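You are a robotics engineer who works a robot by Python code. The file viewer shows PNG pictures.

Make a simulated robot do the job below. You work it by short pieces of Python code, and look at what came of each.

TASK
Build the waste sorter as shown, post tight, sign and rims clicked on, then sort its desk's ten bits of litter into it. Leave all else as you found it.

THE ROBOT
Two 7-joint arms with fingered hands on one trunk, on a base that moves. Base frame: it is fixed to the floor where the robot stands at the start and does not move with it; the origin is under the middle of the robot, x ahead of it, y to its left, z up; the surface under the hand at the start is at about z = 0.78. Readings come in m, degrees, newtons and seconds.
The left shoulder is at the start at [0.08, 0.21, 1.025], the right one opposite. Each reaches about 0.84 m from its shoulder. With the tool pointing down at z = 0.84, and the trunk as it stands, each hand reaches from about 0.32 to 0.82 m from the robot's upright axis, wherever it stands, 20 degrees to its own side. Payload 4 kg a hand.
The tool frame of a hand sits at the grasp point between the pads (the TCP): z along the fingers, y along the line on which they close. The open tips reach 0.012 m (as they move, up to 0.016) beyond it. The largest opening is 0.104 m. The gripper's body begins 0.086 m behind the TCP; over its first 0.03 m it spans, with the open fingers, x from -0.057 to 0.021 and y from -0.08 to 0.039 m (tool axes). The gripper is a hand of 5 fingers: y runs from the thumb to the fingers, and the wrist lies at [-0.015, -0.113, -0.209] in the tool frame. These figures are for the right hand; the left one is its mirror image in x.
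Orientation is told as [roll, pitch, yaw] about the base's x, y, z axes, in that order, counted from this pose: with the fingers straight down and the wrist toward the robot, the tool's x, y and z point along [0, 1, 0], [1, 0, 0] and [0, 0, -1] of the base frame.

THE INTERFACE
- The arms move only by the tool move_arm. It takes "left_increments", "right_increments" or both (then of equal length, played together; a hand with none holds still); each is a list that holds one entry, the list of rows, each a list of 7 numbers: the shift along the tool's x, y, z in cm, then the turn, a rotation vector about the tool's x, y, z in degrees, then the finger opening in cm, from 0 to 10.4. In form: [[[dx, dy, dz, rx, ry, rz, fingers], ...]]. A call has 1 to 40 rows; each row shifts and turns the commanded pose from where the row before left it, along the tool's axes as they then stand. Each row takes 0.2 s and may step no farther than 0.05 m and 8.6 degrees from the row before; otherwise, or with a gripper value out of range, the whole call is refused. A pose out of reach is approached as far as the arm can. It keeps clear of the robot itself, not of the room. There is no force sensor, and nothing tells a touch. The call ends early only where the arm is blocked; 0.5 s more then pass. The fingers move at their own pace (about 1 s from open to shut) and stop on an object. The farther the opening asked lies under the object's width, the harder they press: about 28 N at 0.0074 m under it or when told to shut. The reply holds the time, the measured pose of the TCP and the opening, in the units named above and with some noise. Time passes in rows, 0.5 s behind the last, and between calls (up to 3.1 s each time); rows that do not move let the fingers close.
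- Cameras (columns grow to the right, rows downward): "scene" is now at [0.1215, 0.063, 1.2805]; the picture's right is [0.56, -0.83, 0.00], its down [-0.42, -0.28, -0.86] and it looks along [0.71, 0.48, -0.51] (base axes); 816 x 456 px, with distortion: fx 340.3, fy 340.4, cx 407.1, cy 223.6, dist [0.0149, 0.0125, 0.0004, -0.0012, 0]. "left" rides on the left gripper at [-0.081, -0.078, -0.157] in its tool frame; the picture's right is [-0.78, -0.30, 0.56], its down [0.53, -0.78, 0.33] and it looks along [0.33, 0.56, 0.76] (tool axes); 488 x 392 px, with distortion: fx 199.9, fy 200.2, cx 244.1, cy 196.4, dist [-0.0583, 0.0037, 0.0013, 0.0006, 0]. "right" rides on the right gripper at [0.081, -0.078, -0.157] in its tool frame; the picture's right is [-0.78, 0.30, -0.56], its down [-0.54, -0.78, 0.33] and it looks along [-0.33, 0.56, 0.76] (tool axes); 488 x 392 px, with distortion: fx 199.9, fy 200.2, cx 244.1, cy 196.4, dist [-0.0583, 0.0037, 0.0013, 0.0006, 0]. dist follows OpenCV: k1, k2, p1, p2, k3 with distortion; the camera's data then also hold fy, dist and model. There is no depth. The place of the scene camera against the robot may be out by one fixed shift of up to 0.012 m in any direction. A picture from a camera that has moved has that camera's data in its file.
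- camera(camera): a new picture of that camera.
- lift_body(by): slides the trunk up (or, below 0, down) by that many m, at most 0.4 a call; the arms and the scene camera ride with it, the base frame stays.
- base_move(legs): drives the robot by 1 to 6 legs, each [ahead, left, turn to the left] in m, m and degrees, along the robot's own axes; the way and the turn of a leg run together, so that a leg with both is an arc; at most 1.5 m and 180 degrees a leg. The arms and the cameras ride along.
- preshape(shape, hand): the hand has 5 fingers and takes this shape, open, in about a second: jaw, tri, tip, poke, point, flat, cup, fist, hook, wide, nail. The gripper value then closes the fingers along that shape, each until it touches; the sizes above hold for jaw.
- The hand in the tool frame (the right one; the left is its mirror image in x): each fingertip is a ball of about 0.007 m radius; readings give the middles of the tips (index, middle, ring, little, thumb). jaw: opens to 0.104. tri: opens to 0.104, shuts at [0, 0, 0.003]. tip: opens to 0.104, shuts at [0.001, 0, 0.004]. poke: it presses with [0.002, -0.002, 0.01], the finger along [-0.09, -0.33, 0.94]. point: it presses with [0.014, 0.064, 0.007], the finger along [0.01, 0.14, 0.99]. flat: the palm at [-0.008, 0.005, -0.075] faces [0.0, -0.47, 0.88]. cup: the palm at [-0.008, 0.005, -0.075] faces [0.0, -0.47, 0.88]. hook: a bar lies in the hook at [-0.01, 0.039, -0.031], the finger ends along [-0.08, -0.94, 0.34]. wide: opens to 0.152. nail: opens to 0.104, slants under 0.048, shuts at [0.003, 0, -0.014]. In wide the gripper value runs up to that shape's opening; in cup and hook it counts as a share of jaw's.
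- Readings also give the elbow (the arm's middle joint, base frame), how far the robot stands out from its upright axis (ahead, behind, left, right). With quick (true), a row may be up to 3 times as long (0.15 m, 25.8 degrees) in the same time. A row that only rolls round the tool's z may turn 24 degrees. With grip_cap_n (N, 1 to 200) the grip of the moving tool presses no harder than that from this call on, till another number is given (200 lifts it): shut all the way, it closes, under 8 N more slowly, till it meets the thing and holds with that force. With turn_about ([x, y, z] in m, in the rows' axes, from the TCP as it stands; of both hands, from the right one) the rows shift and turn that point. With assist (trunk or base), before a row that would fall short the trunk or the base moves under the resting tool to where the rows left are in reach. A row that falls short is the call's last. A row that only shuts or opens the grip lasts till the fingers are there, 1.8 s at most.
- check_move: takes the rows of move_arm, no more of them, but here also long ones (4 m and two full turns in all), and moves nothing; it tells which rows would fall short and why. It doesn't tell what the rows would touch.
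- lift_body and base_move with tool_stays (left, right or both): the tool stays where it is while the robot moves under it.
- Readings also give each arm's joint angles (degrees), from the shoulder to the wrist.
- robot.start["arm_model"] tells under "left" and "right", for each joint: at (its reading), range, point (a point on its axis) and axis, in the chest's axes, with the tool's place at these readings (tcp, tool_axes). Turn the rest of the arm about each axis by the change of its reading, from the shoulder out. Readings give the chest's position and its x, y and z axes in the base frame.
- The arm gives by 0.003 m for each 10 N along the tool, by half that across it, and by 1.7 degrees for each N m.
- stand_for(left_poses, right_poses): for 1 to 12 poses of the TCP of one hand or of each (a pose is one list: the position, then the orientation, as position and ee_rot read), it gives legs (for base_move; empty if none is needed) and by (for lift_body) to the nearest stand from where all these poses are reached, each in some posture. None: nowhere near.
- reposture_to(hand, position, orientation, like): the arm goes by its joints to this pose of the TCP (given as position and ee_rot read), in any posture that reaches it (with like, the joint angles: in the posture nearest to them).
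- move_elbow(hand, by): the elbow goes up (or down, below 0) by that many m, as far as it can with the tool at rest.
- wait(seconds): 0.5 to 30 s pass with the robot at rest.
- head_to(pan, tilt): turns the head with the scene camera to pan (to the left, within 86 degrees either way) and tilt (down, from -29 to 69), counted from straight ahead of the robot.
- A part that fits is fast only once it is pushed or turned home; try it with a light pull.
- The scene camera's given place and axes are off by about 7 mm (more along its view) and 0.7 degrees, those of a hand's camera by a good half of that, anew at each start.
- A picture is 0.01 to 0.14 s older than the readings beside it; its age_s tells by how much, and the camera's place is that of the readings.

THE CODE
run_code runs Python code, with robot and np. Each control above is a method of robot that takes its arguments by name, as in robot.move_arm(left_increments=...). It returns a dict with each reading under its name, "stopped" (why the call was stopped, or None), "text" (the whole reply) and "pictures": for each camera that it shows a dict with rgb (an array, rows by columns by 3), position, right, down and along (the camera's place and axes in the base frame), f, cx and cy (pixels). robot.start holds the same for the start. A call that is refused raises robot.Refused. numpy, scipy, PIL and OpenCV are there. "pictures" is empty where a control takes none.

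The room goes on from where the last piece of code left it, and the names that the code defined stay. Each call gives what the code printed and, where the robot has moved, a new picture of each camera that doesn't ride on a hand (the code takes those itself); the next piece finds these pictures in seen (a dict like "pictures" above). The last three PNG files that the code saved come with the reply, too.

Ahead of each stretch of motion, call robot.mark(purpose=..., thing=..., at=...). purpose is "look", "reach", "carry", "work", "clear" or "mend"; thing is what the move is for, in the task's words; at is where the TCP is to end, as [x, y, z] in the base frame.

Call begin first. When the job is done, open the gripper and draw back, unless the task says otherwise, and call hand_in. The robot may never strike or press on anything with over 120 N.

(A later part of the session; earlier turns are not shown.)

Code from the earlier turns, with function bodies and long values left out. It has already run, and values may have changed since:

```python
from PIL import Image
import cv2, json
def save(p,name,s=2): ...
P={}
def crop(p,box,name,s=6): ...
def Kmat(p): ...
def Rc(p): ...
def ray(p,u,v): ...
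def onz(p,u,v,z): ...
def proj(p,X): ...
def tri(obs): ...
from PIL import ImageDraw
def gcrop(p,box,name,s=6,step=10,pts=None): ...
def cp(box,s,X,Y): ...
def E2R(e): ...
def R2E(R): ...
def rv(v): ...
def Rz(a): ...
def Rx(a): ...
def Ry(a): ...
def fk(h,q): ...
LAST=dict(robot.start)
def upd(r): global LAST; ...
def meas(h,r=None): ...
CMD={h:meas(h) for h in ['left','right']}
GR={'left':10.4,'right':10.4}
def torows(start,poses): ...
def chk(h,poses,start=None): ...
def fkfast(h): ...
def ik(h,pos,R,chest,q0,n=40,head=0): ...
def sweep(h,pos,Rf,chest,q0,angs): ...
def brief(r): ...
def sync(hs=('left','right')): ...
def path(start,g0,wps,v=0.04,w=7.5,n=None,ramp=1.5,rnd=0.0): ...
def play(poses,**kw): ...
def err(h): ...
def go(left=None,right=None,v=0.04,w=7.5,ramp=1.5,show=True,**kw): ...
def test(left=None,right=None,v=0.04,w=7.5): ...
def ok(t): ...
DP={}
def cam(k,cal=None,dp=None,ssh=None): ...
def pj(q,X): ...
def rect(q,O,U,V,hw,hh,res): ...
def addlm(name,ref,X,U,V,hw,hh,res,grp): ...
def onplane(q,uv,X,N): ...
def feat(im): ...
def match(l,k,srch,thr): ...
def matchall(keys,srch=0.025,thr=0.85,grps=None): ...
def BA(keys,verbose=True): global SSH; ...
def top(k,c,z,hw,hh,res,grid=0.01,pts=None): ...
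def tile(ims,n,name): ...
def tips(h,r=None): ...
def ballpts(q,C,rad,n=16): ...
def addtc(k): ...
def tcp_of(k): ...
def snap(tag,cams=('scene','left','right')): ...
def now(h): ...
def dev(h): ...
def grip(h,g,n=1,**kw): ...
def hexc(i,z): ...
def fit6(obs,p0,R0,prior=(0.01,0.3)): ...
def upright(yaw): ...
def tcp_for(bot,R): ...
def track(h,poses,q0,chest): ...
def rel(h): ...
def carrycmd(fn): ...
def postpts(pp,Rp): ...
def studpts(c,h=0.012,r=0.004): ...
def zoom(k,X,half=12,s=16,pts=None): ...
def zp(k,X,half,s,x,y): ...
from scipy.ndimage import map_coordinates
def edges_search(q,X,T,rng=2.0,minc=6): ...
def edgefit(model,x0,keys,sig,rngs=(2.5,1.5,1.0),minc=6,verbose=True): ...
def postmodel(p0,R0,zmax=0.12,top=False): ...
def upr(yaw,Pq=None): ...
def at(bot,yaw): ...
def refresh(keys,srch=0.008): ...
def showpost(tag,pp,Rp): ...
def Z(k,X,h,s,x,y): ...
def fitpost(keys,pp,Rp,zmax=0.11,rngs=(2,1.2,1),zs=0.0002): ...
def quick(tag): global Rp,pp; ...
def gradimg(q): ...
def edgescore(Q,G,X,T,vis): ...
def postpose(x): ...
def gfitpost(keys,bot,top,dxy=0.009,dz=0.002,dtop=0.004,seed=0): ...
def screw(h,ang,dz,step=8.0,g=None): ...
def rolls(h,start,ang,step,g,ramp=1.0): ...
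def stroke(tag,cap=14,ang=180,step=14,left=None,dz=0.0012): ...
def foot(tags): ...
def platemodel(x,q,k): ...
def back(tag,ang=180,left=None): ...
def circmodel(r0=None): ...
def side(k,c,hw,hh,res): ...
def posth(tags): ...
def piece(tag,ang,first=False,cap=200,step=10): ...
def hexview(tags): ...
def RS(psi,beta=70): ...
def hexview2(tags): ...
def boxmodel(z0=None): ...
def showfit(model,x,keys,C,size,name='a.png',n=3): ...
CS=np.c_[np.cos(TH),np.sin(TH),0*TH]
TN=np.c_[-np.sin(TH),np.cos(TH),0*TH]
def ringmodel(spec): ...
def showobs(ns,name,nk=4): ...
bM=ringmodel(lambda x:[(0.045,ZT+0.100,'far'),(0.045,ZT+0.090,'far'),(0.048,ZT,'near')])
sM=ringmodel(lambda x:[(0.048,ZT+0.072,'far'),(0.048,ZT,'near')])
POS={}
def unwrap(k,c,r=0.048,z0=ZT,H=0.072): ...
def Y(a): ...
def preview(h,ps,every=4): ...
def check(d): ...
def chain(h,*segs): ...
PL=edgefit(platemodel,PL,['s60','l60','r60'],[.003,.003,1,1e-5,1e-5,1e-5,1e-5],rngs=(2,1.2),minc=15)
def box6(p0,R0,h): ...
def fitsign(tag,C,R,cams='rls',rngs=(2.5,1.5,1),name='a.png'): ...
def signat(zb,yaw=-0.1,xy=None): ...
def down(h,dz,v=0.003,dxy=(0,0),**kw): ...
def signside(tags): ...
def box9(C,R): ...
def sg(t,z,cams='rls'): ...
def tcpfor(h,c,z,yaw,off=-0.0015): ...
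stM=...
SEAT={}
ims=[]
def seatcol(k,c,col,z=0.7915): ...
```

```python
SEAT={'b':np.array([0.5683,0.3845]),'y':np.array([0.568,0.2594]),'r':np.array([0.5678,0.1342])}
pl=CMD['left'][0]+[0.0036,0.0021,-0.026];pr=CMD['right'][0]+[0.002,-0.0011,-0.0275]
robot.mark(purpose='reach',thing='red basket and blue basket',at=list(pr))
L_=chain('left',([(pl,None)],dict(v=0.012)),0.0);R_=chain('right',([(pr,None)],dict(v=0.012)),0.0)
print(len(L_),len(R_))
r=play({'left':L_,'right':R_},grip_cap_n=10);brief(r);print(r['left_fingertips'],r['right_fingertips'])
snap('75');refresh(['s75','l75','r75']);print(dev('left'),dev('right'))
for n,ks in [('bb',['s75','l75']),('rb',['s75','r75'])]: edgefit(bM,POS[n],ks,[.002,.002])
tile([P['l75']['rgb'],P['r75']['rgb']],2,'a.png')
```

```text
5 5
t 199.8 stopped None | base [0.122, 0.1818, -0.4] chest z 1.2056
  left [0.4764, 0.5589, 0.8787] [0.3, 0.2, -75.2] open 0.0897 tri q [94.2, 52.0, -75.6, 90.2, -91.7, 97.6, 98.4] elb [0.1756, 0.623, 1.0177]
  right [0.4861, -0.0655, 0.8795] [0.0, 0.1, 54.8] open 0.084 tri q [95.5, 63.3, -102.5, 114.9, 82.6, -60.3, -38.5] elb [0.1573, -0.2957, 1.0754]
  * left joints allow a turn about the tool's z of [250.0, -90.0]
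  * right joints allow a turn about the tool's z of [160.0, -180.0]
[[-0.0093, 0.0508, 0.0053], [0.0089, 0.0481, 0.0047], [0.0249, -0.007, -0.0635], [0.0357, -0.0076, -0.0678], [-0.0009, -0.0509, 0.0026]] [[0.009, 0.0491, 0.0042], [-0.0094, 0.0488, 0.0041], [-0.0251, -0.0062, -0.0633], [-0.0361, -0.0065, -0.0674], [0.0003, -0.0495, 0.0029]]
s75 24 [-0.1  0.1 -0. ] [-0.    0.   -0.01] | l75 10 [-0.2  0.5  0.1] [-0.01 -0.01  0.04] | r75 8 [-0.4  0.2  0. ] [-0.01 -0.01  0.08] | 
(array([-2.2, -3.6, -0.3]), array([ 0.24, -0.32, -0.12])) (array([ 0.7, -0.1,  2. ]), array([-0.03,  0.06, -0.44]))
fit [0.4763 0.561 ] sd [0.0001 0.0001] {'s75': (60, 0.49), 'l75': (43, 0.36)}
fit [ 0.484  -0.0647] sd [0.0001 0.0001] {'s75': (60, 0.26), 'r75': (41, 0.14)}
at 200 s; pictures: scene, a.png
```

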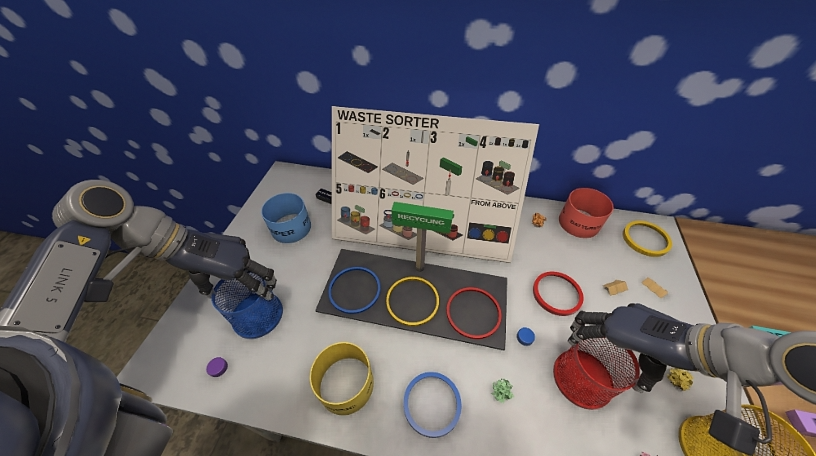

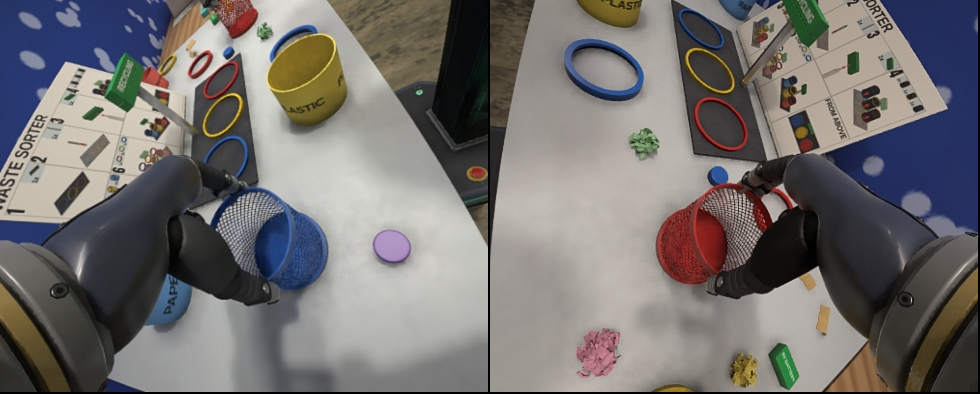

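```python
l0=CMD['left'][0].copy();r0=CMD['right'][0].copy()
pl=np.r_[SEAT['b']+[0.002,0.001],l0[2]+0.019];pr=np.r_[SEAT['r']+[0.001,-0.0005],r0[2]+0.019]
WL=[(l0+[0.002,-0.003,0.022],None),((l0+pl)/2+[0,0,0.035],Y(-68)),(pl+[-0.002,0.004,0.012],Y(-60)),(pl,Y(-60))]
WR=[(r0+[0.002,0.003,0.025],None),((r0+pr)/2+[0,0,0.04],Y(58)),(pr+[-0.002,-0.004,0.012],Y(60)),(pr,Y(60))]
if ok(test(left=WL,right=WR,v=0.03)):
    robot.mark(purpose='carry',thing='red basket and blue basket',at=list(pr))
    go(left=WL,right=WR,v=0.03)
    snap('76');refresh(['s76','l76','r76']);print(dev('left'),dev('right'))
    tile([P['l76']['rgb'],P['r76']['rgb']],2,'a.png')
```

```text
10 every row is in reach
t 202.3 stopped None rows 10 chest [0.1293, 0.1829, 1.2043]
  left [0.5674, 0.3819, 0.8981] [0.2, 0.1, -60.1] open 0.0904 err mm [-2.9 -3.6  0.1] deg [ 0.2 -0.1 -0.1] q [  70.   50.  -78.  103. -107.   78.  143.] elb [0.266, 0.6114, 1.0069]
  right [0.5678, 0.1326, 0.8993] [0.1, 0.1, 60.0] open 0.084 err mm [-1.  -1.1  2.8] deg [-0.   0.1 -0. ] q [ 46.  64. -92. 105.  66. -58.  -2.] elb [0.3766, -0.2351, 1.0719]
  * left joints allow a turn about the tool's z of [280.0, -40.0]
  * right joints allow a turn about the tool's z of [90.0, -170.0]
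s76 22 [ 0.   0.1 -0.1] [-0.    0.01 -0.  ] | l76 6 [ 0.3  1.1 -0. ] [-0.01  0.01  0.1 ] | r76 8 [-0.2  0.1 -0.4] [0.01 0.03 0.01] | 
(array([-2. , -4. ,  0.4]), array([ 0.18, -0.11,  0.07])) (array([ 0.2, -0.8,  3.5]), array([ 0.05, -0.03, -0.06]))
at 202 s; pictures: scene, a.png
```

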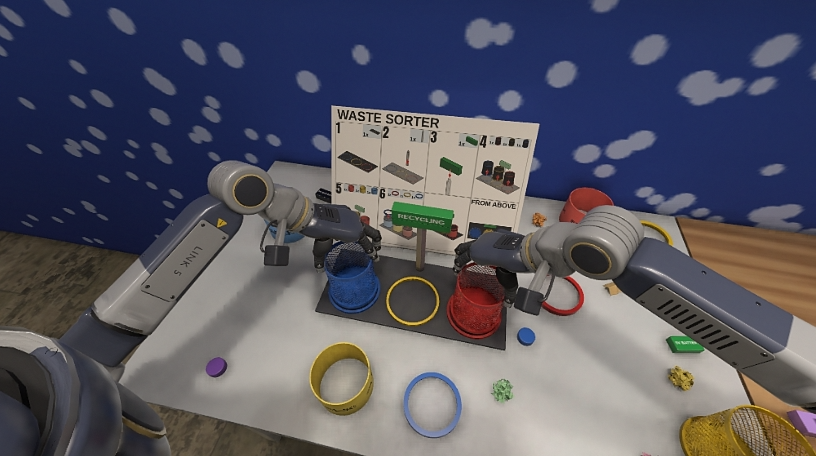

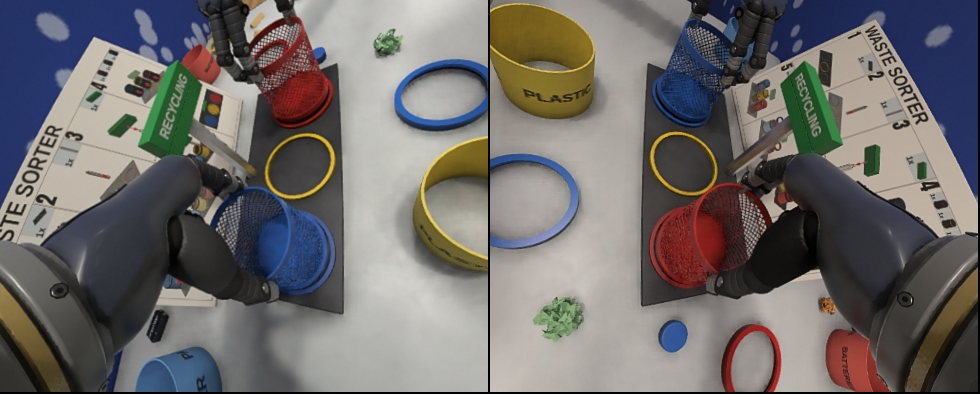

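```python
def ring5(spec):
    def m(x,q,k):
        R=cv2.Rodrigues(np.array([-x[4],x[3],0.]))[0];C=np.array(x[:3]);c=R.T@(q['position']-C);X=[];V=[]
        for r,z,w in spec:
            X.append(C+(CS*r+[0,0,z])@R.T);s=CS[:,:2]@c[:2]-r
            V.append(np.ones(48,bool) if w=='all' else (s>0.01 if w=='near' else s<-0.01))
        return np.concatenate(X),np.tile(TN@R.T,(len(X),1)),np.concatenate(V)
    return m
bM5=ring5([(0.045,0.100,'far'),(0.045,0.090,'far'),(0.048,0,'near'),(0.045,0.09,'near')])
def fit5(M,c,z,keys,H,name=None,sig=(.002,.002,.0015,.02,.02),rngs=(2.5,1.5,1.0),size=0.075,t0=(0,0)):
    x=edgefit(M,[c[0],c[1],z,t0[0],t0[1]],keys,sig,rngs=rngs)
    print('  foot',x[:3].round(4),'top',(x[:2]+H*x[3:]).round(4),'tilt deg',np.degrees(x[3:]).round(2))
    ims=[]
    for k in keys:
        q=cam(k);X,T,V=M(x,q,k);C=np.r_[x[:2],x[2]+H/2];d=np.linalg.norm(C-q['position']);half=int(size/d*q['f']*1.1)+3
        ims.append(zoom(k,C,half,max(1,int(260/half)),X[V]))
    return x,ims
xb,i1=fit5(bM5,SEAT['b'],0.803,['s76','l76','r76'],0.1);xr,i2=fit5(bM5,SEAT['r'],0.8035,['s76','l76','r76'],0.1)
tile(i1+i2,3,'a.png');print(xb[:2]-SEAT['b'],xr[:2]-SEAT['r'])
```

```text
fit [ 0.5685  0.3835  0.8039 -0.0078  0.0013] sd [0.0001 0.0002 0.0001 0.0017 0.002 ] {'s76': (74, 0.31), 'l76': (56, 0.23), 'r76': (67, 0.28)}
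  foot [0.5685 0.3835 0.8039] top [0.5677 0.3836] tilt deg [-0.45  0.08]
fit [0.5669 0.1327 0.8047 0.007  0.0219] sd [0.0001 0.0001 0.0001 0.0018 0.0019] {'s76': (69, 0.35), 'l76': (78, 0.32), 'r76': (59, 0.31)}
  foot [0.5669 0.1327 0.8047] top [0.5676 0.1349] tilt deg [0.4  1.26]
[ 0.0002 -0.001 ] [-0.0009 -0.0015]
at 202 s; pictures: a.png
```

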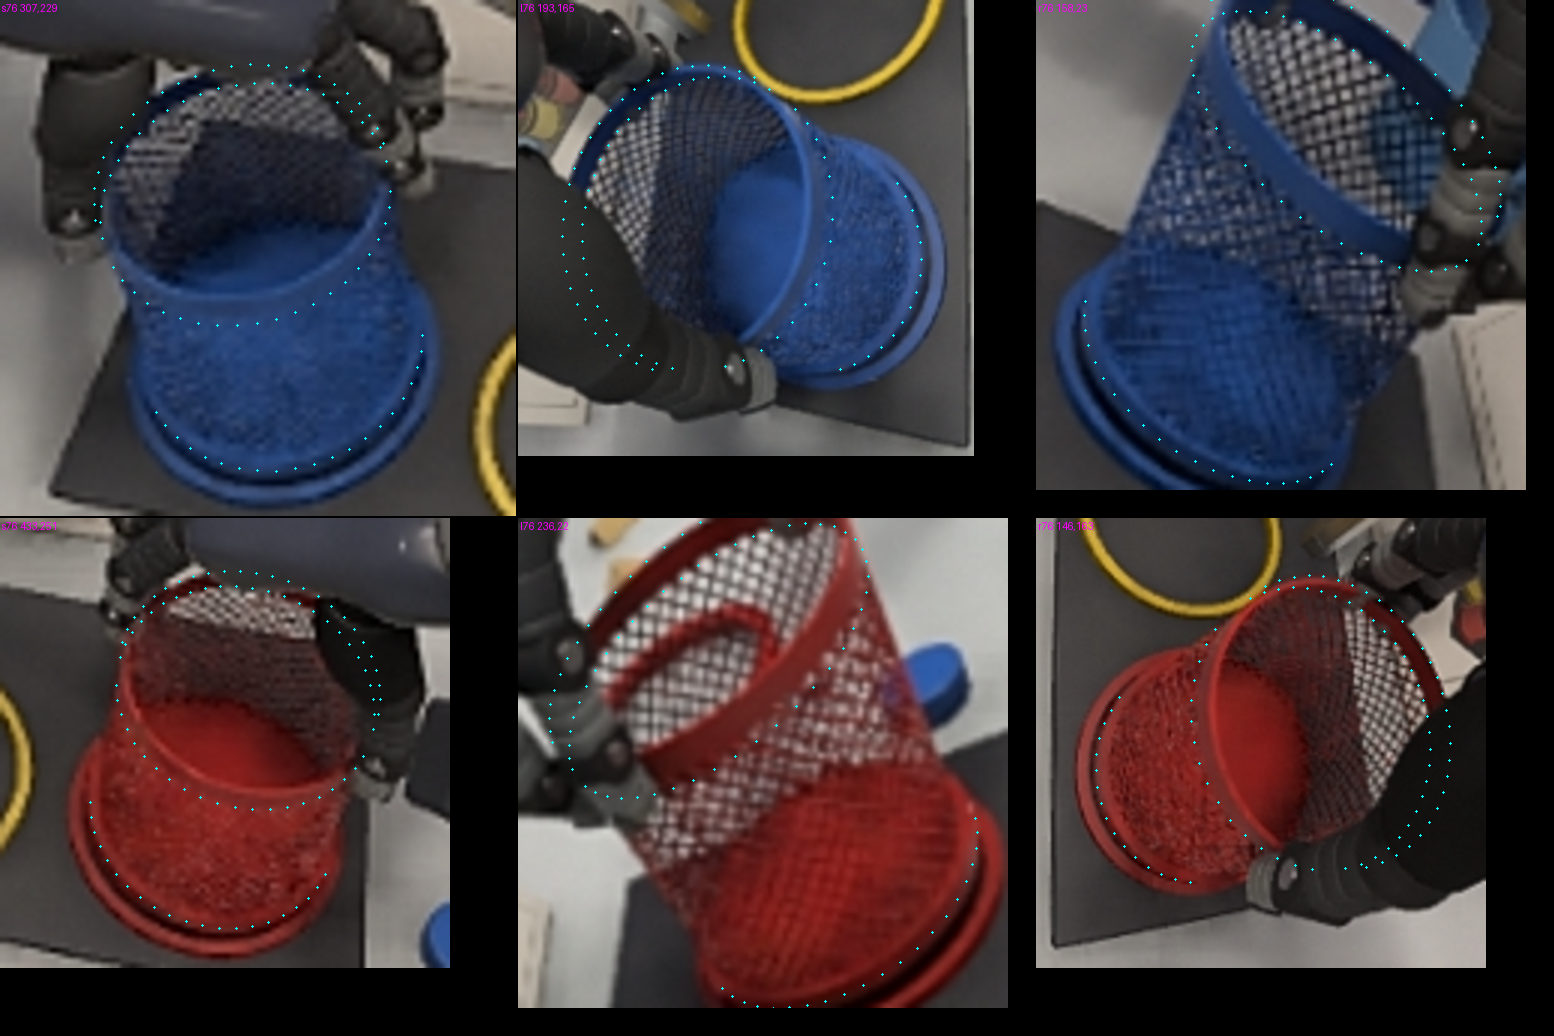

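```python
def bM8(x,q,k): return ring5([(x[5],x[6],'far'),(x[5],x[7],'near'),(x[5]-0.0015,x[7],'far'),(0.048,0,'near')])(x[:5],q,k)
ims=[]
for n,z in [('b',0.8035),('r',0.8045)]:
    x=edgefit(bM8,np.r_[SEAT[n],z,0,0,0.043,0.1,0.09],['s76','l76','r76'],[.002,.002,.0015,.02,.02,.001,.002,.002],rngs=(2.5,2,1.5,1))
    print(x[:2]-SEAT[n],np.degrees(x[3:5]))
    for k in ['s76','l76','r76']:
        q=cam(k);X,T,V=bM8(x,q,k);C=np.r_[x[:2],x[2]+.05];d=np.linalg.norm(C-q['position']);half=int(.075/d*q['f']*1.1)+3
        ims.append(zoom(k,C,half,max(1,int(260/half)),X[V]))
tile(ims,3,'a.png')
```

```text
fit [0.5681 0.3835 0.8063 0.0049 0.0182 0.0443 0.0978 0.0859] sd [0.0001 0.0001 0.0003 0.0021 0.0022 0.0001 0.0003 0.0003] {'s76': (72, 0.31), 'l76': (53, 0.3), 'r76': (84, 0.23)}
[-0.0002 -0.001 ] [0.2798 1.0404]
fit [0.5675 0.1334 0.8013 0.0002 0.0077 0.0445 0.104  0.0953] sd [0.0001 0.0001 0.0002 0.002  0.002  0.0001 0.0002 0.0002] {'s76': (72, 0.24), 'l76': (87, 0.13), 'r76': (52, 0.14)}
[-0.0003 -0.0008] [0.0136 0.4427]
at 202 s; pictures: a.png
```

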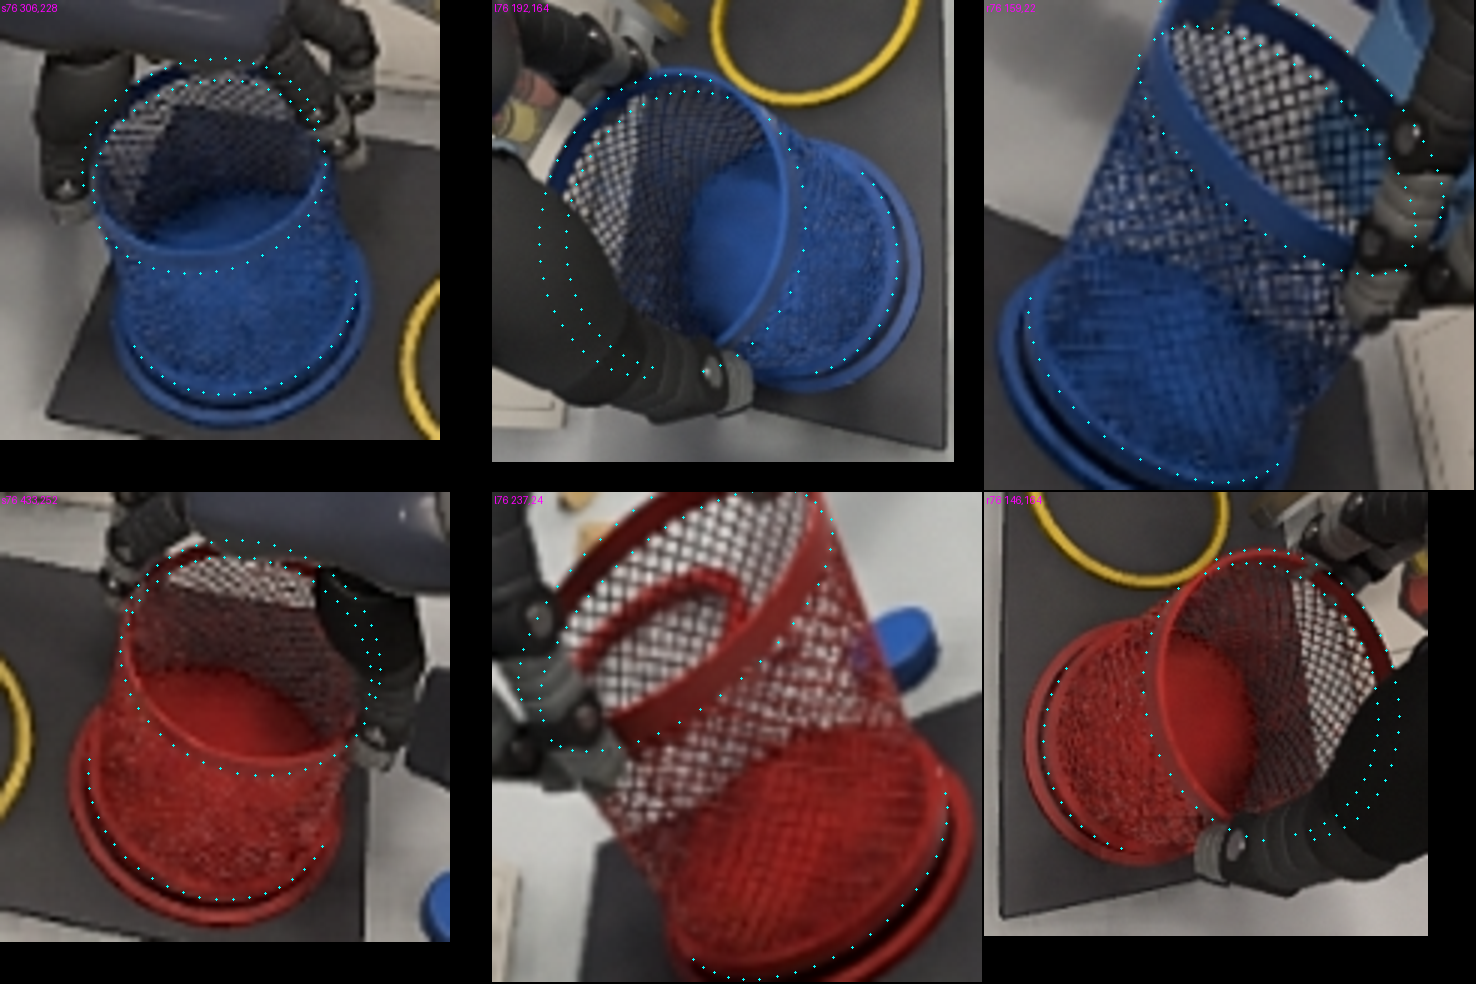

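```python
pl=CMD['left'][0]+[0.0,0.001,-0.0175];pr=CMD['right'][0]+[0.0005,0.001,-0.0185]
robot.mark(purpose='carry',thing='red basket and blue basket',at=list(pr))
go(left=[(CMD['left'][0]+[0,0.001,-0.004],None),(pl,None)],right=[(CMD['right'][0]+[0.0005,0.001,-0.004],None),(pr,None)],v=0.005,ramp=1)
snap('77');refresh(['s77','l77','r77']);print(dev('left'),dev('right'))
bM5=ring5([(0.0445,0.102,'far'),(0.043,0.092,'far'),(0.0445,0.092,'near')])
xb,i1=fit5(bM5,SEAT['b'],0.7866,['s77','l77','r77'],0.1,sig=(.0005,.0005,.002,.02,.02));xr,i2=fit5(bM5,SEAT['r'],0.7866,['s77','l77','r77'],0.1,sig=(.0005,.0005,.002,.02,.02))
tile(i1+i2,3,'a.png')
```

```text
t 203.6 stopped None rows 5 chest [0.1259, 0.1824, 1.2058]
  left [0.5688, 0.3831, 0.8856] [0.4, -0.4, -59.9] open 0.0888 err mm [-1.5 -3.4  5.1] deg [-0.1 -0.5  0.1] q [  71.   48.  -79.  101. -108.   76.  141.] elb [0.2603, 0.6075, 1.0001]
  right [0.5693, 0.135, 0.8845] [-0.1, -0.5, 59.9] open 0.0818 err mm [0.  0.3 6.5] deg [ 0.4 -0.3 -0.1] q [ 46.  62. -93. 103.  64. -56.  -3.] elb [0.3745, -0.235, 1.0691]
  * left joints allow a turn about the tool's z of [290.0, -40.0]
  * right joints allow a turn about the tool's z of [160.0, -170.0]
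s77 22 [-0.1  0.1  0. ] [-0.    0.   -0.01] | l77 4 [0.3 0.5 0.3] [ 0.02 -0.03  0.05] | r77 7 [ 0.  -0.5  0.2] [ 0.04 -0.02 -0.03] | 
(array([-2. , -2.6,  4.4]), array([-0.17, -0.44,  0.08])) (array([0.3, 1.1, 6.2]), array([ 0.25, -0.28, -0.2 ]))
fit [ 0.5681  0.384   0.7867 -0.0021  0.014 ] sd [0.0003 0.0003 0.0001 0.0033 0.0031] {'s77': (45, 0.35), 'l77': (35, 0.3), 'r77': (53, 0.38)}
  foot [0.5681 0.384  0.7867] top [0.5679 0.3853] tilt deg [-0.12  0.8 ]
fit [ 0.5681  0.1342  0.7896 -0.0047  0.0114] sd [0.0003 0.0003 0.0001 0.0029 0.0028] {'s77': (54, 0.36), 'l77': (58, 0.4), 'r77': (42, 0.37)}
  foot [0.5681 0.1342 0.7896] top [0.5676 0.1353] tilt deg [-0.27  0.65]
at 204 s; pictures: scene, a.png
```

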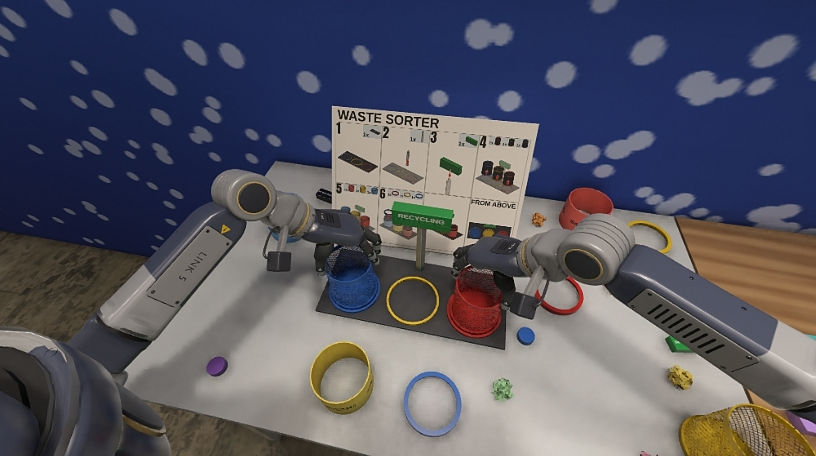

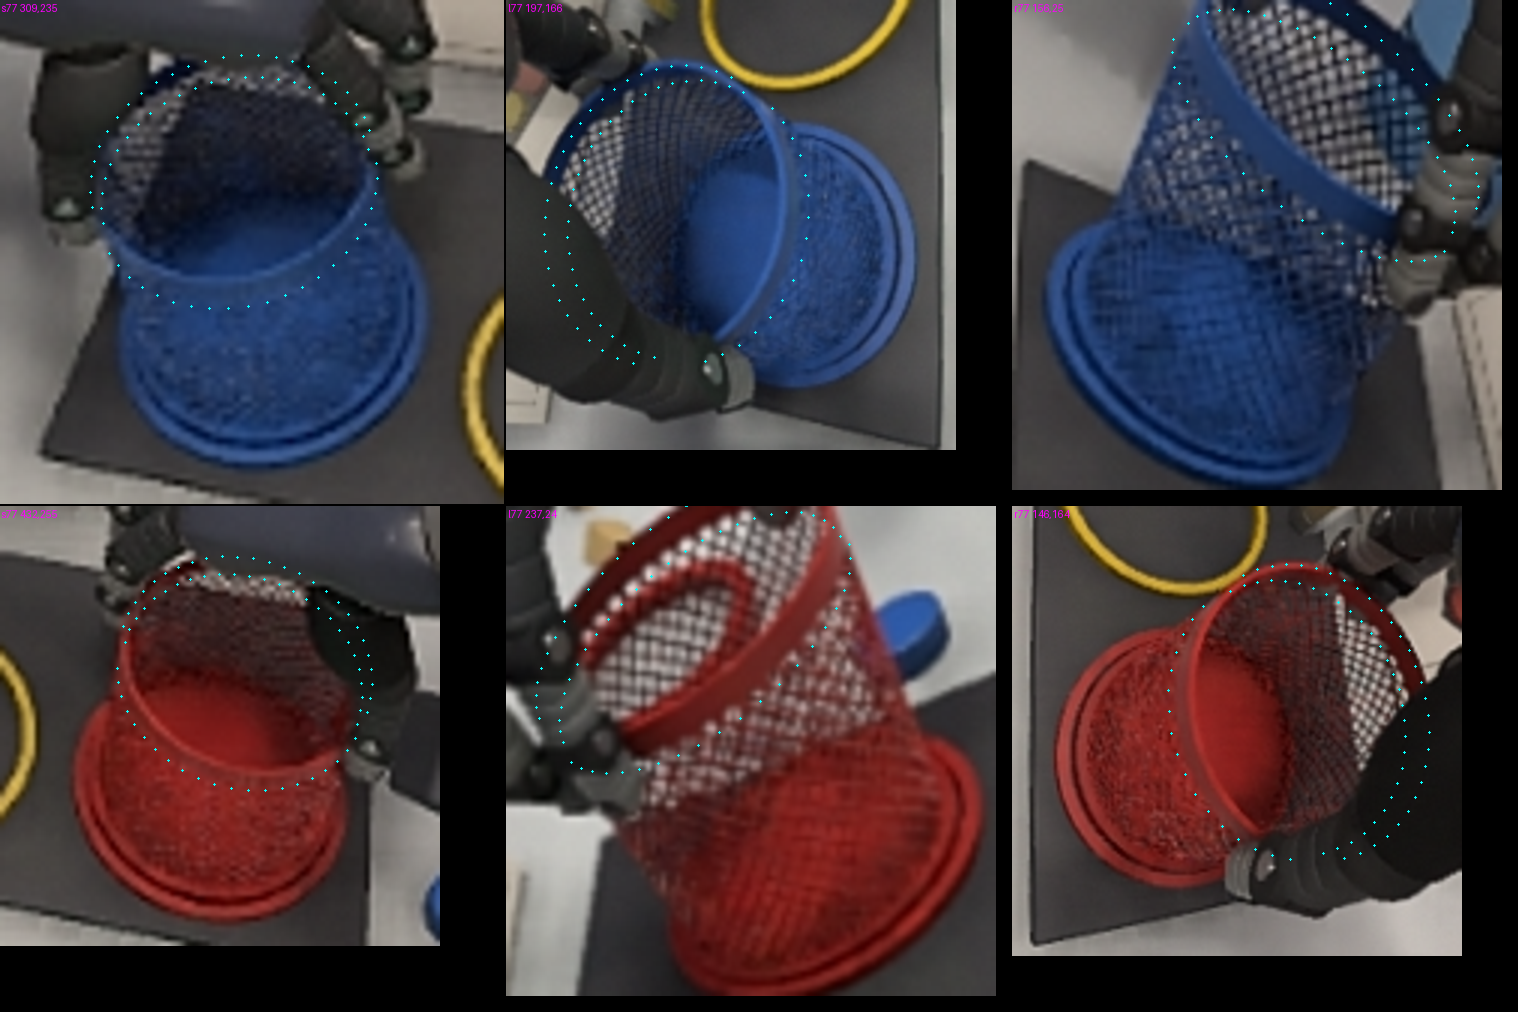

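```python
ims=[]
for k,C in [('r77',(0.506,0.0694,0.787)),('l77',(0.506,0.4494,0.787)),('r76',(0.506,0.0694,0.787)),('l77',(0.568-0.02,0.1342+0.045,0.79)),('r77',(0.568-0.02,0.3845-0.045,0.79)),('r77',(0.568-0.047,0.1342-0.01,0.79))]:
    ims.append(side(k,C,0.025,0.02,0.0001))
tile(ims,3,'a.png')
print(PL)
```

```text
[ 0.5858  0.2594 -0.117   0.08    0.1899  0.7866  0.7838]
at 204 s; pictures: a.png
```

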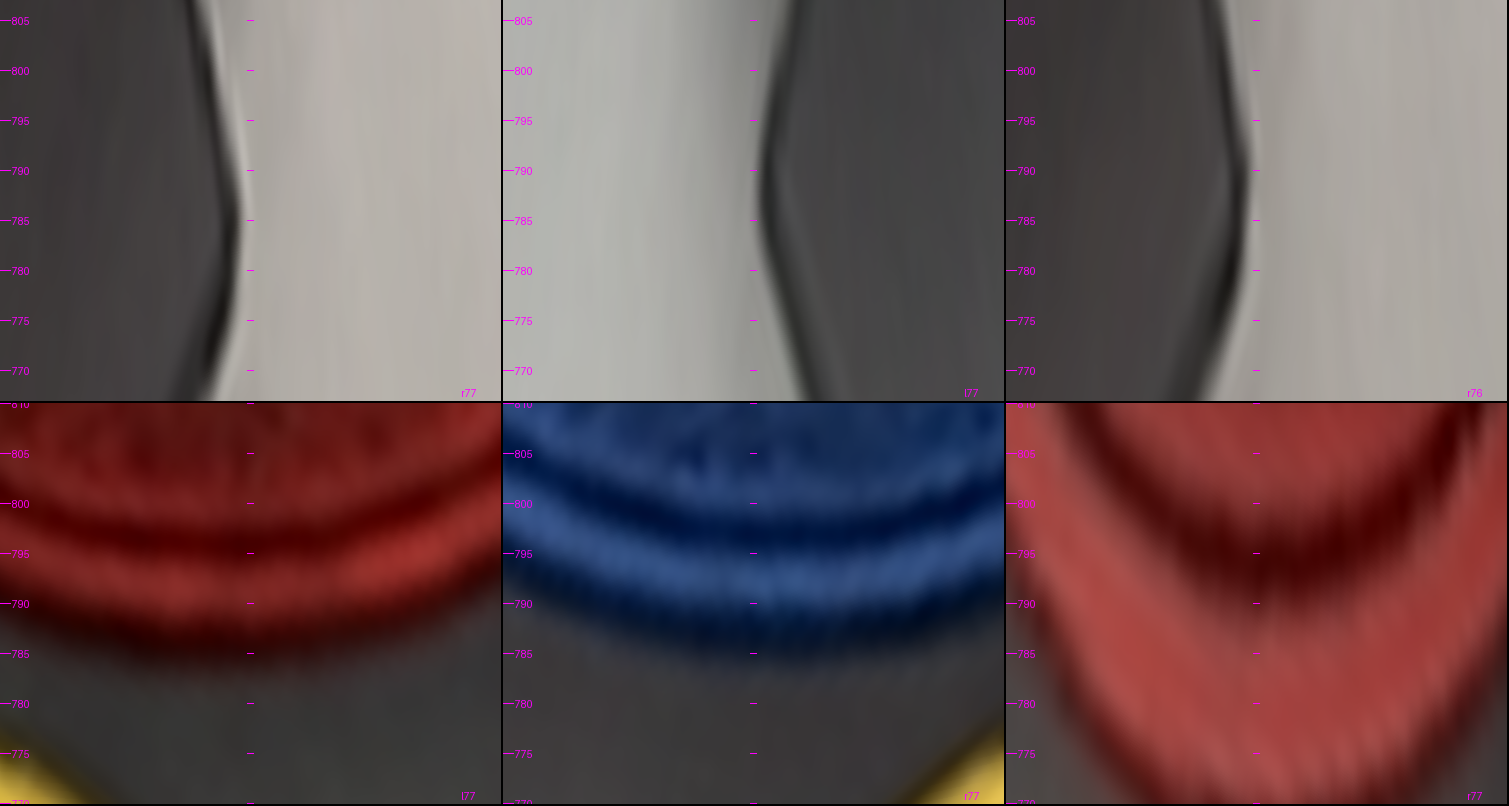

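```python
def handplane(k,h,hk,hw=0.09,hh=0.07,res=0.0003,zc=-0.04):
    p,R=tcp_of(hk);U=R[:,1]*(1 if np.cross(R[:,1],[0,0,1.])@(p-cam(k)['position'])<0 else -1)
    im,_=rect(cam(k),p+R[:,2]*zc,R[:,1],R[:,2],hw,hh,res);im=Image.fromarray(im);d=ImageDraw.Draw(im)
    for y in np.arange(-.08,.081,.01):
        X=(y+hw)/res;d.line([(X,0),(X,8)],fill=(255,0,255));d.text((X-8,8),'%d'%round(y*1000),fill=(255,0,255))
    for y in(-.0445,.0445): X=(y+hw)/res;d.line([(X,0),(X,im.height)],fill=(0,255,255))
    for z in np.arange(-.1,.031,.01):
        Yy=(z-zc+hh)/res;d.line([(0,Yy),(8,Yy)],fill=(255,0,255));d.text((10,Yy-5),'%d'%round(z*1000),fill=(255,0,255))
    return np.array(im)
tile([handplane('s77','left','l77'),handplane('s74','right','r74'),handplane('r77','right','r77'),handplane('l77','left','l77')],2,'a.png')
```

```text
at 204 s; pictures: a.png
```

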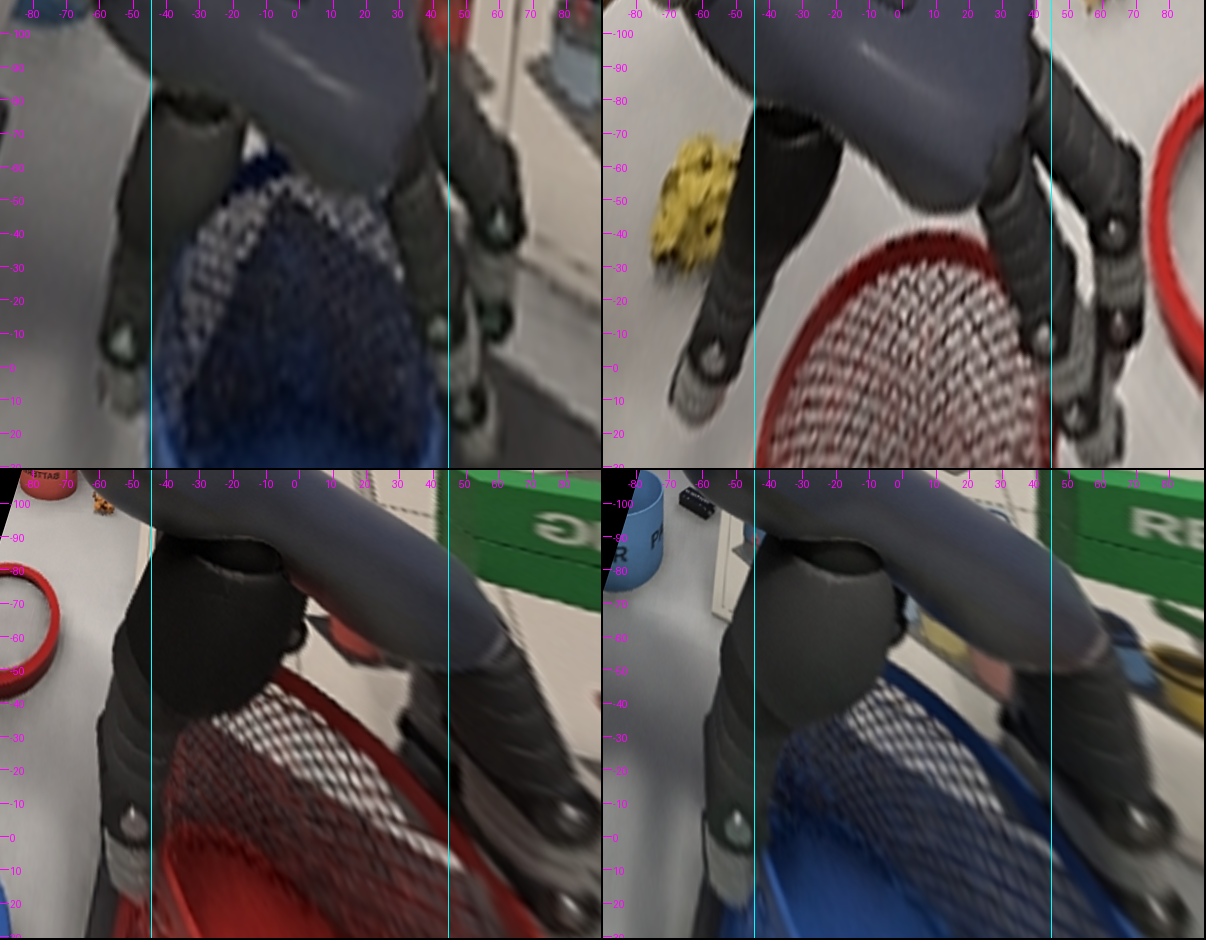

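```python
l0=CMD['left'][0].copy();r0=CMD['right'][0].copy()
pl=np.r_[POS['bsl']+[0.002,0.003],0.877];pr=np.r_[POS['yb']+[0.001,0.001],0.903]
def rel(h,dz=0.003,g=10.4):
    p,R=CMD[h];return [(p+[0,0,dz],R,GR[h]),(p+[0,0,dz],R,g)]
L_=chain('left',[(l0+[0,0,.003],CMD['left'][1],10.4)]*2,([(l0+[0,0,0.035],None),(np.array([0.60,0.47,0.925]),Y(-60)),(pl+[-0.012,-0.012,0.025],Y(-60)),(pl,Y(-60))],dict(n=15)))
R_=chain('right',[(r0+[0,0,.003],CMD['right'][1],10.4)]*2,([(r0+[0,0,0.037],None),(np.array([0.52,0.0,0.93]),Y(66)),(pr+[0.008,0.025,0.02],Y(79)),(pr,Y(80))],dict(n=15)))
if check({'left':L_,'right':R_}):
    preview('right',R_);preview('left',L_)
    print(max(np.linalg.norm(a[0]-b[0]) for a,b in zip(R_[1:],R_)))
```

```text
17 every row is in reach
  r [0.569 0.135 0.881] [ 45.  62. -93. 102.  64. -56.  -4.] 0.0 elb [ 0.38 -0.23  1.07] wr [0.53 0.03 1.09]
  r [0.555 0.096 0.925] [ 53.  67. -89. 108.  74. -61. -10.] 0.0 elb [ 0.36 -0.26  1.09] wr [ 0.52 -0.01  1.13]
  r [ 0.509 -0.028  0.93 ] [ 80.  68. -90. 112.  92. -68. -40.] 0.0 elb [ 0.23 -0.31  1.09] wr [ 0.48 -0.14  1.14]
  r [ 0.456 -0.15   0.927] [ 98.  70. -89. 104. 105. -83. -71.] 0.0 elb [ 0.14 -0.3   1.1 ] wr [ 0.44 -0.26  1.14]
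  r [ 0.419 -0.247  0.903] [103.  71. -89.  88. 107. -93. -94.] 0.0 elb [ 0.12 -0.3   1.1 ] wr [ 0.41 -0.36  1.11]
  r [ 0.419 -0.247  0.903] [103.  71. -89.  88. 107. -93. -94.] 0.0 elb [ 0.12 -0.3   1.1 ] wr [ 0.41 -0.36  1.11]
  l [0.57  0.386 0.884] [  70.   48.  -79.  100. -107.   76.  140.] 0.0 elb [0.26 0.6  1.  ] wr [0.53 0.49 1.09]
  l [0.576 0.404 0.921] [  69.   53.  -74.  100. -102.   80.  141.] 0.0 elb [0.27 0.62 1.02] wr [0.53 0.51 1.13]
  l [0.609 0.485 0.925] [ 68.  59. -68.  84. -95.  83. 127.] 0.0 elb [0.28 0.63 1.04] wr [0.56 0.59 1.13]
  l [0.664 0.552 0.914] [ 59.  65. -64.  59. -90.  83. 112.] 0.0 elb [0.33 0.63 1.07] wr [0.62 0.66 1.12]
  l [0.705 0.594 0.877] [ 49.  69. -61.  32. -88.  82.  96.] 0.0 elb [0.37 0.61 1.09] wr [0.66 0.7  1.09]
  l [0.705 0.594 0.877] [ 49.  69. -61.  32. -88.  82.  96.] 0.0 elb [0.37 0.61 1.09] wr [0.66 0.7  1.09]
0.03325961019894117
at 204 s; pictures: scene
```

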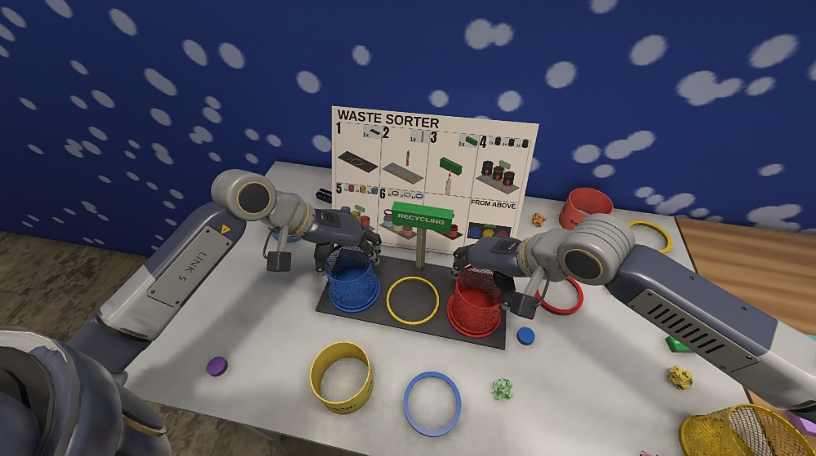

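```python
L_=chain('left',[(l0+[0,0,.003],CMD['left'][1],10.4)]*2,([(l0+[0,0,0.037],None),(np.array([0.60,0.47,0.927]),Y(-55)),(pl+[-0.012,-0.012,0.025],Y(-48)),(pl,Y(-48))],dict(n=15)))
print(ok(test(left=[(np.array([0.60,0.47,0.927]),Y(-55)),(pl-[0,0,0.03],Y(-48))])))
print([np.round(x[0],3) for x in R_[:5]],[np.round(x[0],3) for x in L_[:6]])
if check({'left':L_,'right':R_}):
    robot.mark(purpose='clear',thing='red basket and blue basket',at=list(r0+[0,0,0.037]))
    play({'left':L_[:2],'right':R_[:2]})
    robot.mark(purpose='reach',thing='yellow basket and blue sleeve',at=list(pr))
    r=play({'left':L_[2:],'right':R_[2:]});brief(r)
    snap('78');refresh(['s78','l78','r78']);print(dev('left'),dev('right'))
    tile([P['l78']['rgb'],P['r78']['rgb']],2,'a.png')
```

```text
9 every row is in reach
True
[array([0.569, 0.135, 0.881]), array([0.569, 0.135, 0.881]), array([0.569, 0.135, 0.892]), array([0.566, 0.127, 0.92 ]), array([0.555, 0.096, 0.925])] [array([0.57 , 0.386, 0.884]), array([0.57 , 0.386, 0.884]), array([0.57 , 0.386, 0.891]), array([0.57 , 0.386, 0.913]), array([0.575, 0.402, 0.923]), array([0.582, 0.423, 0.925])]
17 every row is in reach
t 208.2 stopped None | base [0.122, 0.1818, -0.4] chest z 1.2074
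  left [0.7022, 0.5907, 0.8778] [0.3, 0.1, -48.2] open 0.0971 tri q [56.1, 64.8, -62.6, 47.4, -92.9, 74.8, 112.4] elb [0.3425, 0.6256, 1.0674]
  right [0.418, -0.2471, 0.9039] [0.1, 0.2, 79.9] open 0.0975 tri q [103.6, 69.9, -88.6, 88.2, 106.7, -94.1, -94.3] elb [0.1194, -0.2946, 1.1014]
  * left joints allow a turn about the tool's z of [30.0, -40.0]
  * right joints allow a turn about the tool's z of [170.0, -110.0]
s78 24 [-0.1  0.1 -0. ] [-0.01  0.   -0.  ] | l78 4 [ 0.2 -0.3  0.1] [-0.01 -0.02  0.  ] | r78 15 [ 0.7 -0.1 -0. ] [-0.01 -0.01 -0.07] | 
(array([-1.5, -1.8,  0.1]), array([ 0.23, -0.16, -0.21])) (array([-1.3,  0.1,  1.2]), array([-0.07,  0.18, -0.12]))
at 211 s; pictures: scene, a.png
```

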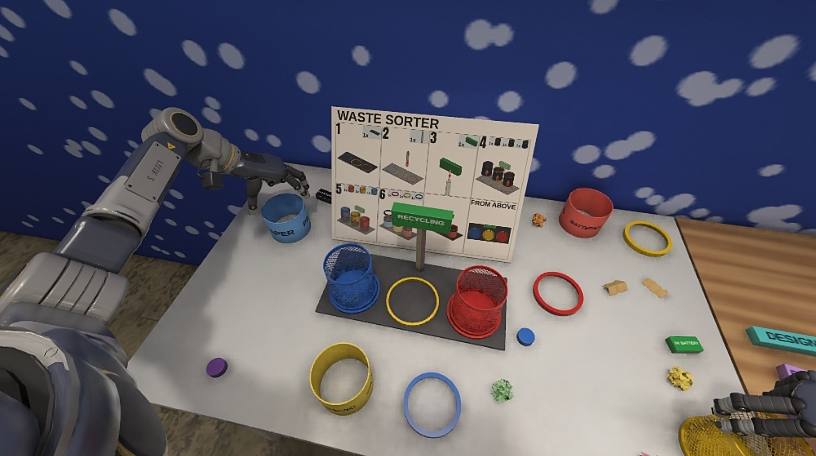

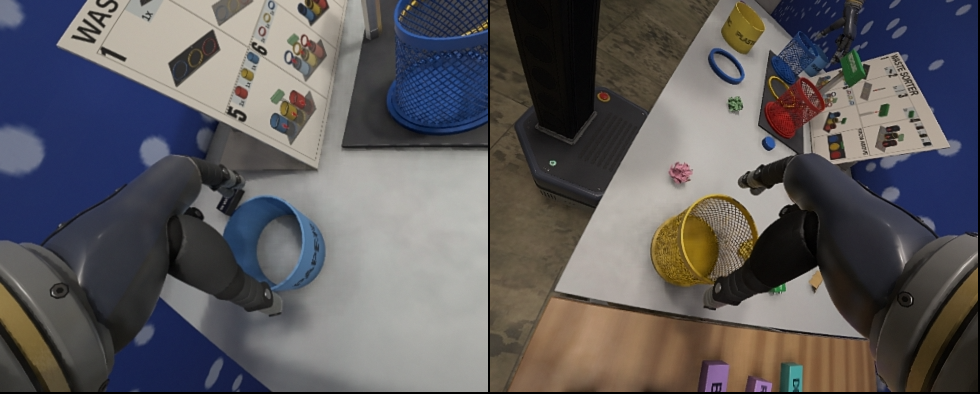

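```python
ims=[]
for n,M,ks,z in [('yb',bM,['s78','r78'],0.835),('bsl',sM,['s78','l78'],0.82)]:
    x=edgefit(M,POS[n],ks,[.002,.002]);print(n,POS[n],x);POS[n]=x[:2]
    for k in ks:
        q=cam(k);X,T,V=M(x,q,k);ims.append(zoom(k,np.r_[x,z],60,4,X[V]))
def topM(x,q,k): return ring5([(x[3],0,'far'),(x[3]-0.0015,-0.010,'far'),(x[3],-0.010,'near')])(np.r_[x[:3],0,0],q,k)
for n,c,z,ks in [('bb table',POS['bb'],0.885,['s74','l74']),('rb table',POS['rb'],0.885,['s74','r74']),('yb table',POS['yb'],0.885,['r78']),('b',SEAT['b'],0.890,['s78','l78','r78']),('r',SEAT['r'],0.890,['s78','r78'])]:
    print(n,end=' ');x=edgefit(topM,np.r_[c,z,0.0445],ks,[.0007,.0007,.002,.0005])
for k in ['l78']:
    ims.append(side(k,(0.568,0.3845+0.05,0.79),0.035,0.024,0.0001));
ims.append(side('l78',(0.66,0.449,0.787),0.024,0.024,0.0001))
tile(ims,3,'a.png')
for h,k in [('left','l78'),('right','r78')]: print(h,tcp_of(k)[0],DP[k][:3],CMD[h][0])
```

```text
fit [ 0.4172 -0.2491] sd [0.0001 0.0001] {'s78': (31, 0.41), 'r78': (50, 0.28)}
yb [ 0.4181 -0.2481] [ 0.4172 -0.2491]
fit [0.7042 0.5916] sd [0.0001 0.0002] {'s78': (47, 0.11), 'l78': (23, 0.48)}
bsl [0.7031 0.5907] [0.7042 0.5916]
bb table fit [0.4769 0.5611 0.8838 0.0453] sd [0.0001 0.0001 0.0002 0.0001] {'s74': (61, 0.25), 'l74': (47, 0.16)}
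rb table fit [ 0.485  -0.0662  0.8852  0.0448] sd [0.0002 0.0001 0.0002 0.0001] {'s74': (71, 0.18), 'r74': (52, 0.26)}
yb table fit [ 0.4172 -0.2494  0.8848  0.0445] sd [0.0005 0.0003 0.0009 0.0002] {'r78': (54, 0.28)}
b fit [0.5682 0.3858 0.8924 0.0447] sd [0.0001 0.0001 0.0001 0.0001] {'s78': (68, 0.25), 'l78': (20, 0.33), 'r78': (65, 0.35)}
r fit [0.5683 0.1334 0.8928 0.0446] sd [0.0002 0.0001 0.0002 0.0001] {'s78': (70, 0.23), 'r78': (71, 0.3)}
left [0.7036 0.5917 0.8769] [ 0.0002 -0.0003  0.0001] [0.7051 0.5937 0.877 ]
right [ 0.4178 -0.247   0.9043] [ 0.0007 -0.0001 -0.    ] [ 0.4191 -0.2471  0.903 ]
at 211 s; pictures: none, as the robot has not moved
```

```python
gcrop(P['l78'],(335,0,488,165),'c.png',s=8)
tile(ims,3,'d.png')
```

```text
at 211 s; pictures: c.png
```

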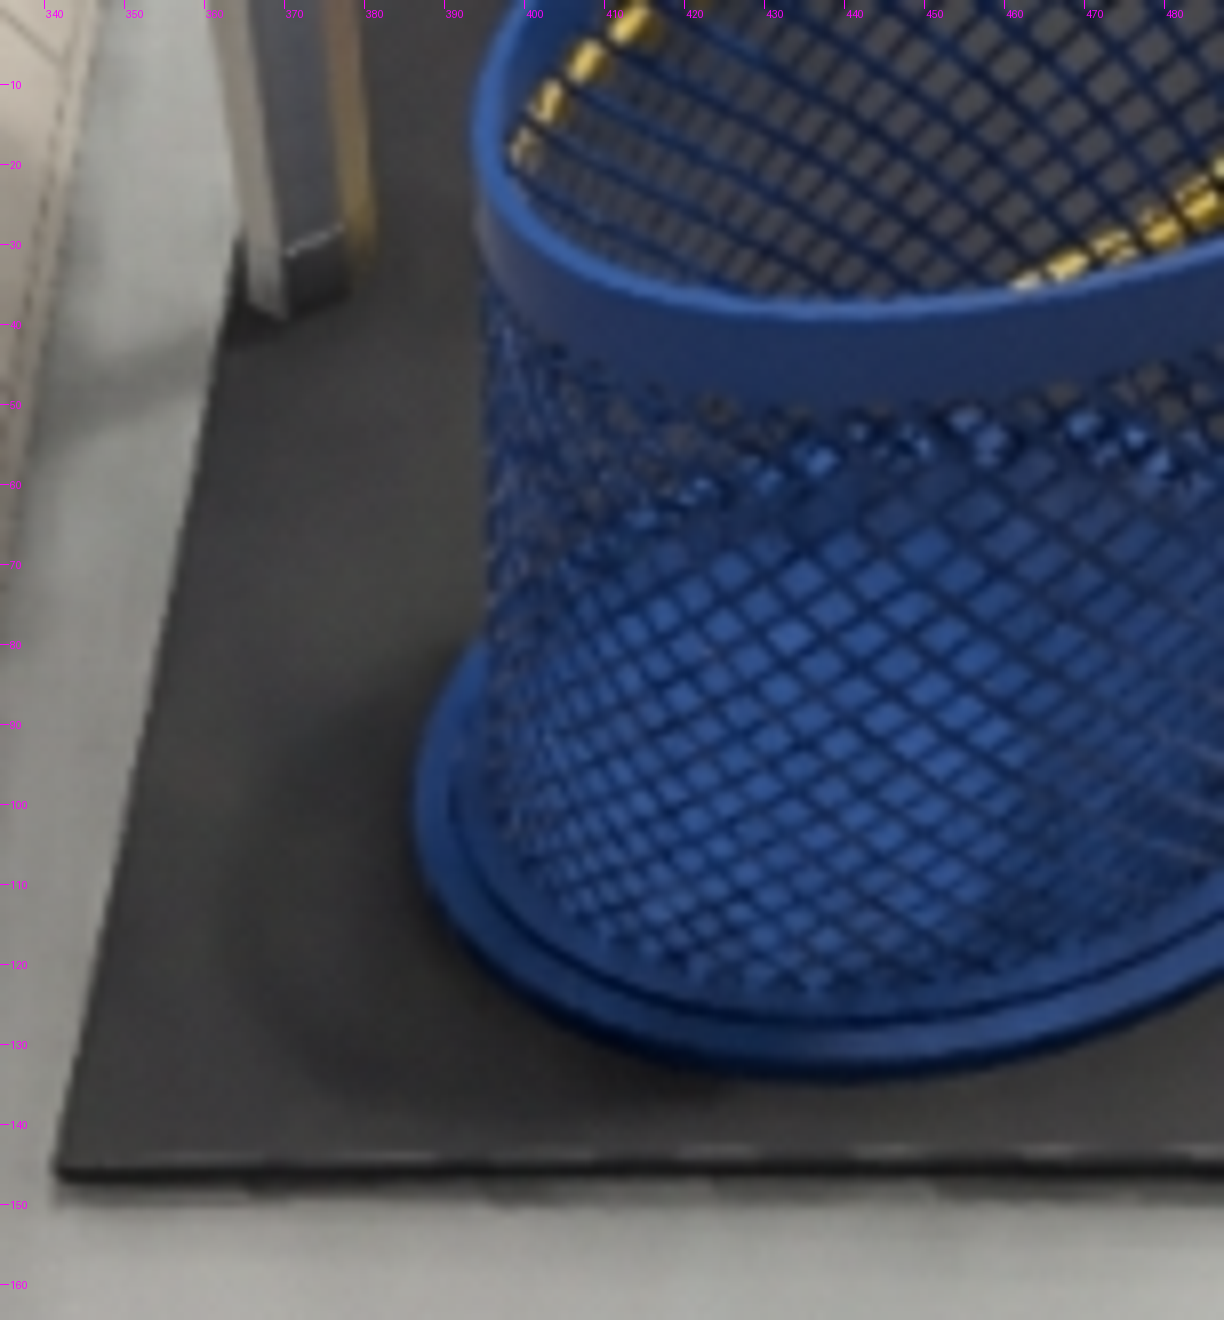

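```python
ims=[]
for k in ['l78','l77','l76','r77','s78','l75']:
    ims.append(zoom(k,np.array([0.6658,0.4494,0.787]) if k in('l78',) else np.array([0.5058,0.4494,0.787]),12,16,np.array([[a,0.4494,z] for a in(0.5058,0.6658) for z in(0.7838,0.7866,0.790)])))
for k in ['r77','r76','r75','l77','s78','r78']:
    ims.append(zoom(k,np.array([0.5058,0.0694,0.787]),12,16,np.array([[0.5058,0.0694,z] for z in(0.7838,0.7866,0.790)])))
tile(ims,4,'a.png')
```

```text
at 211 s; pictures: a.png
```

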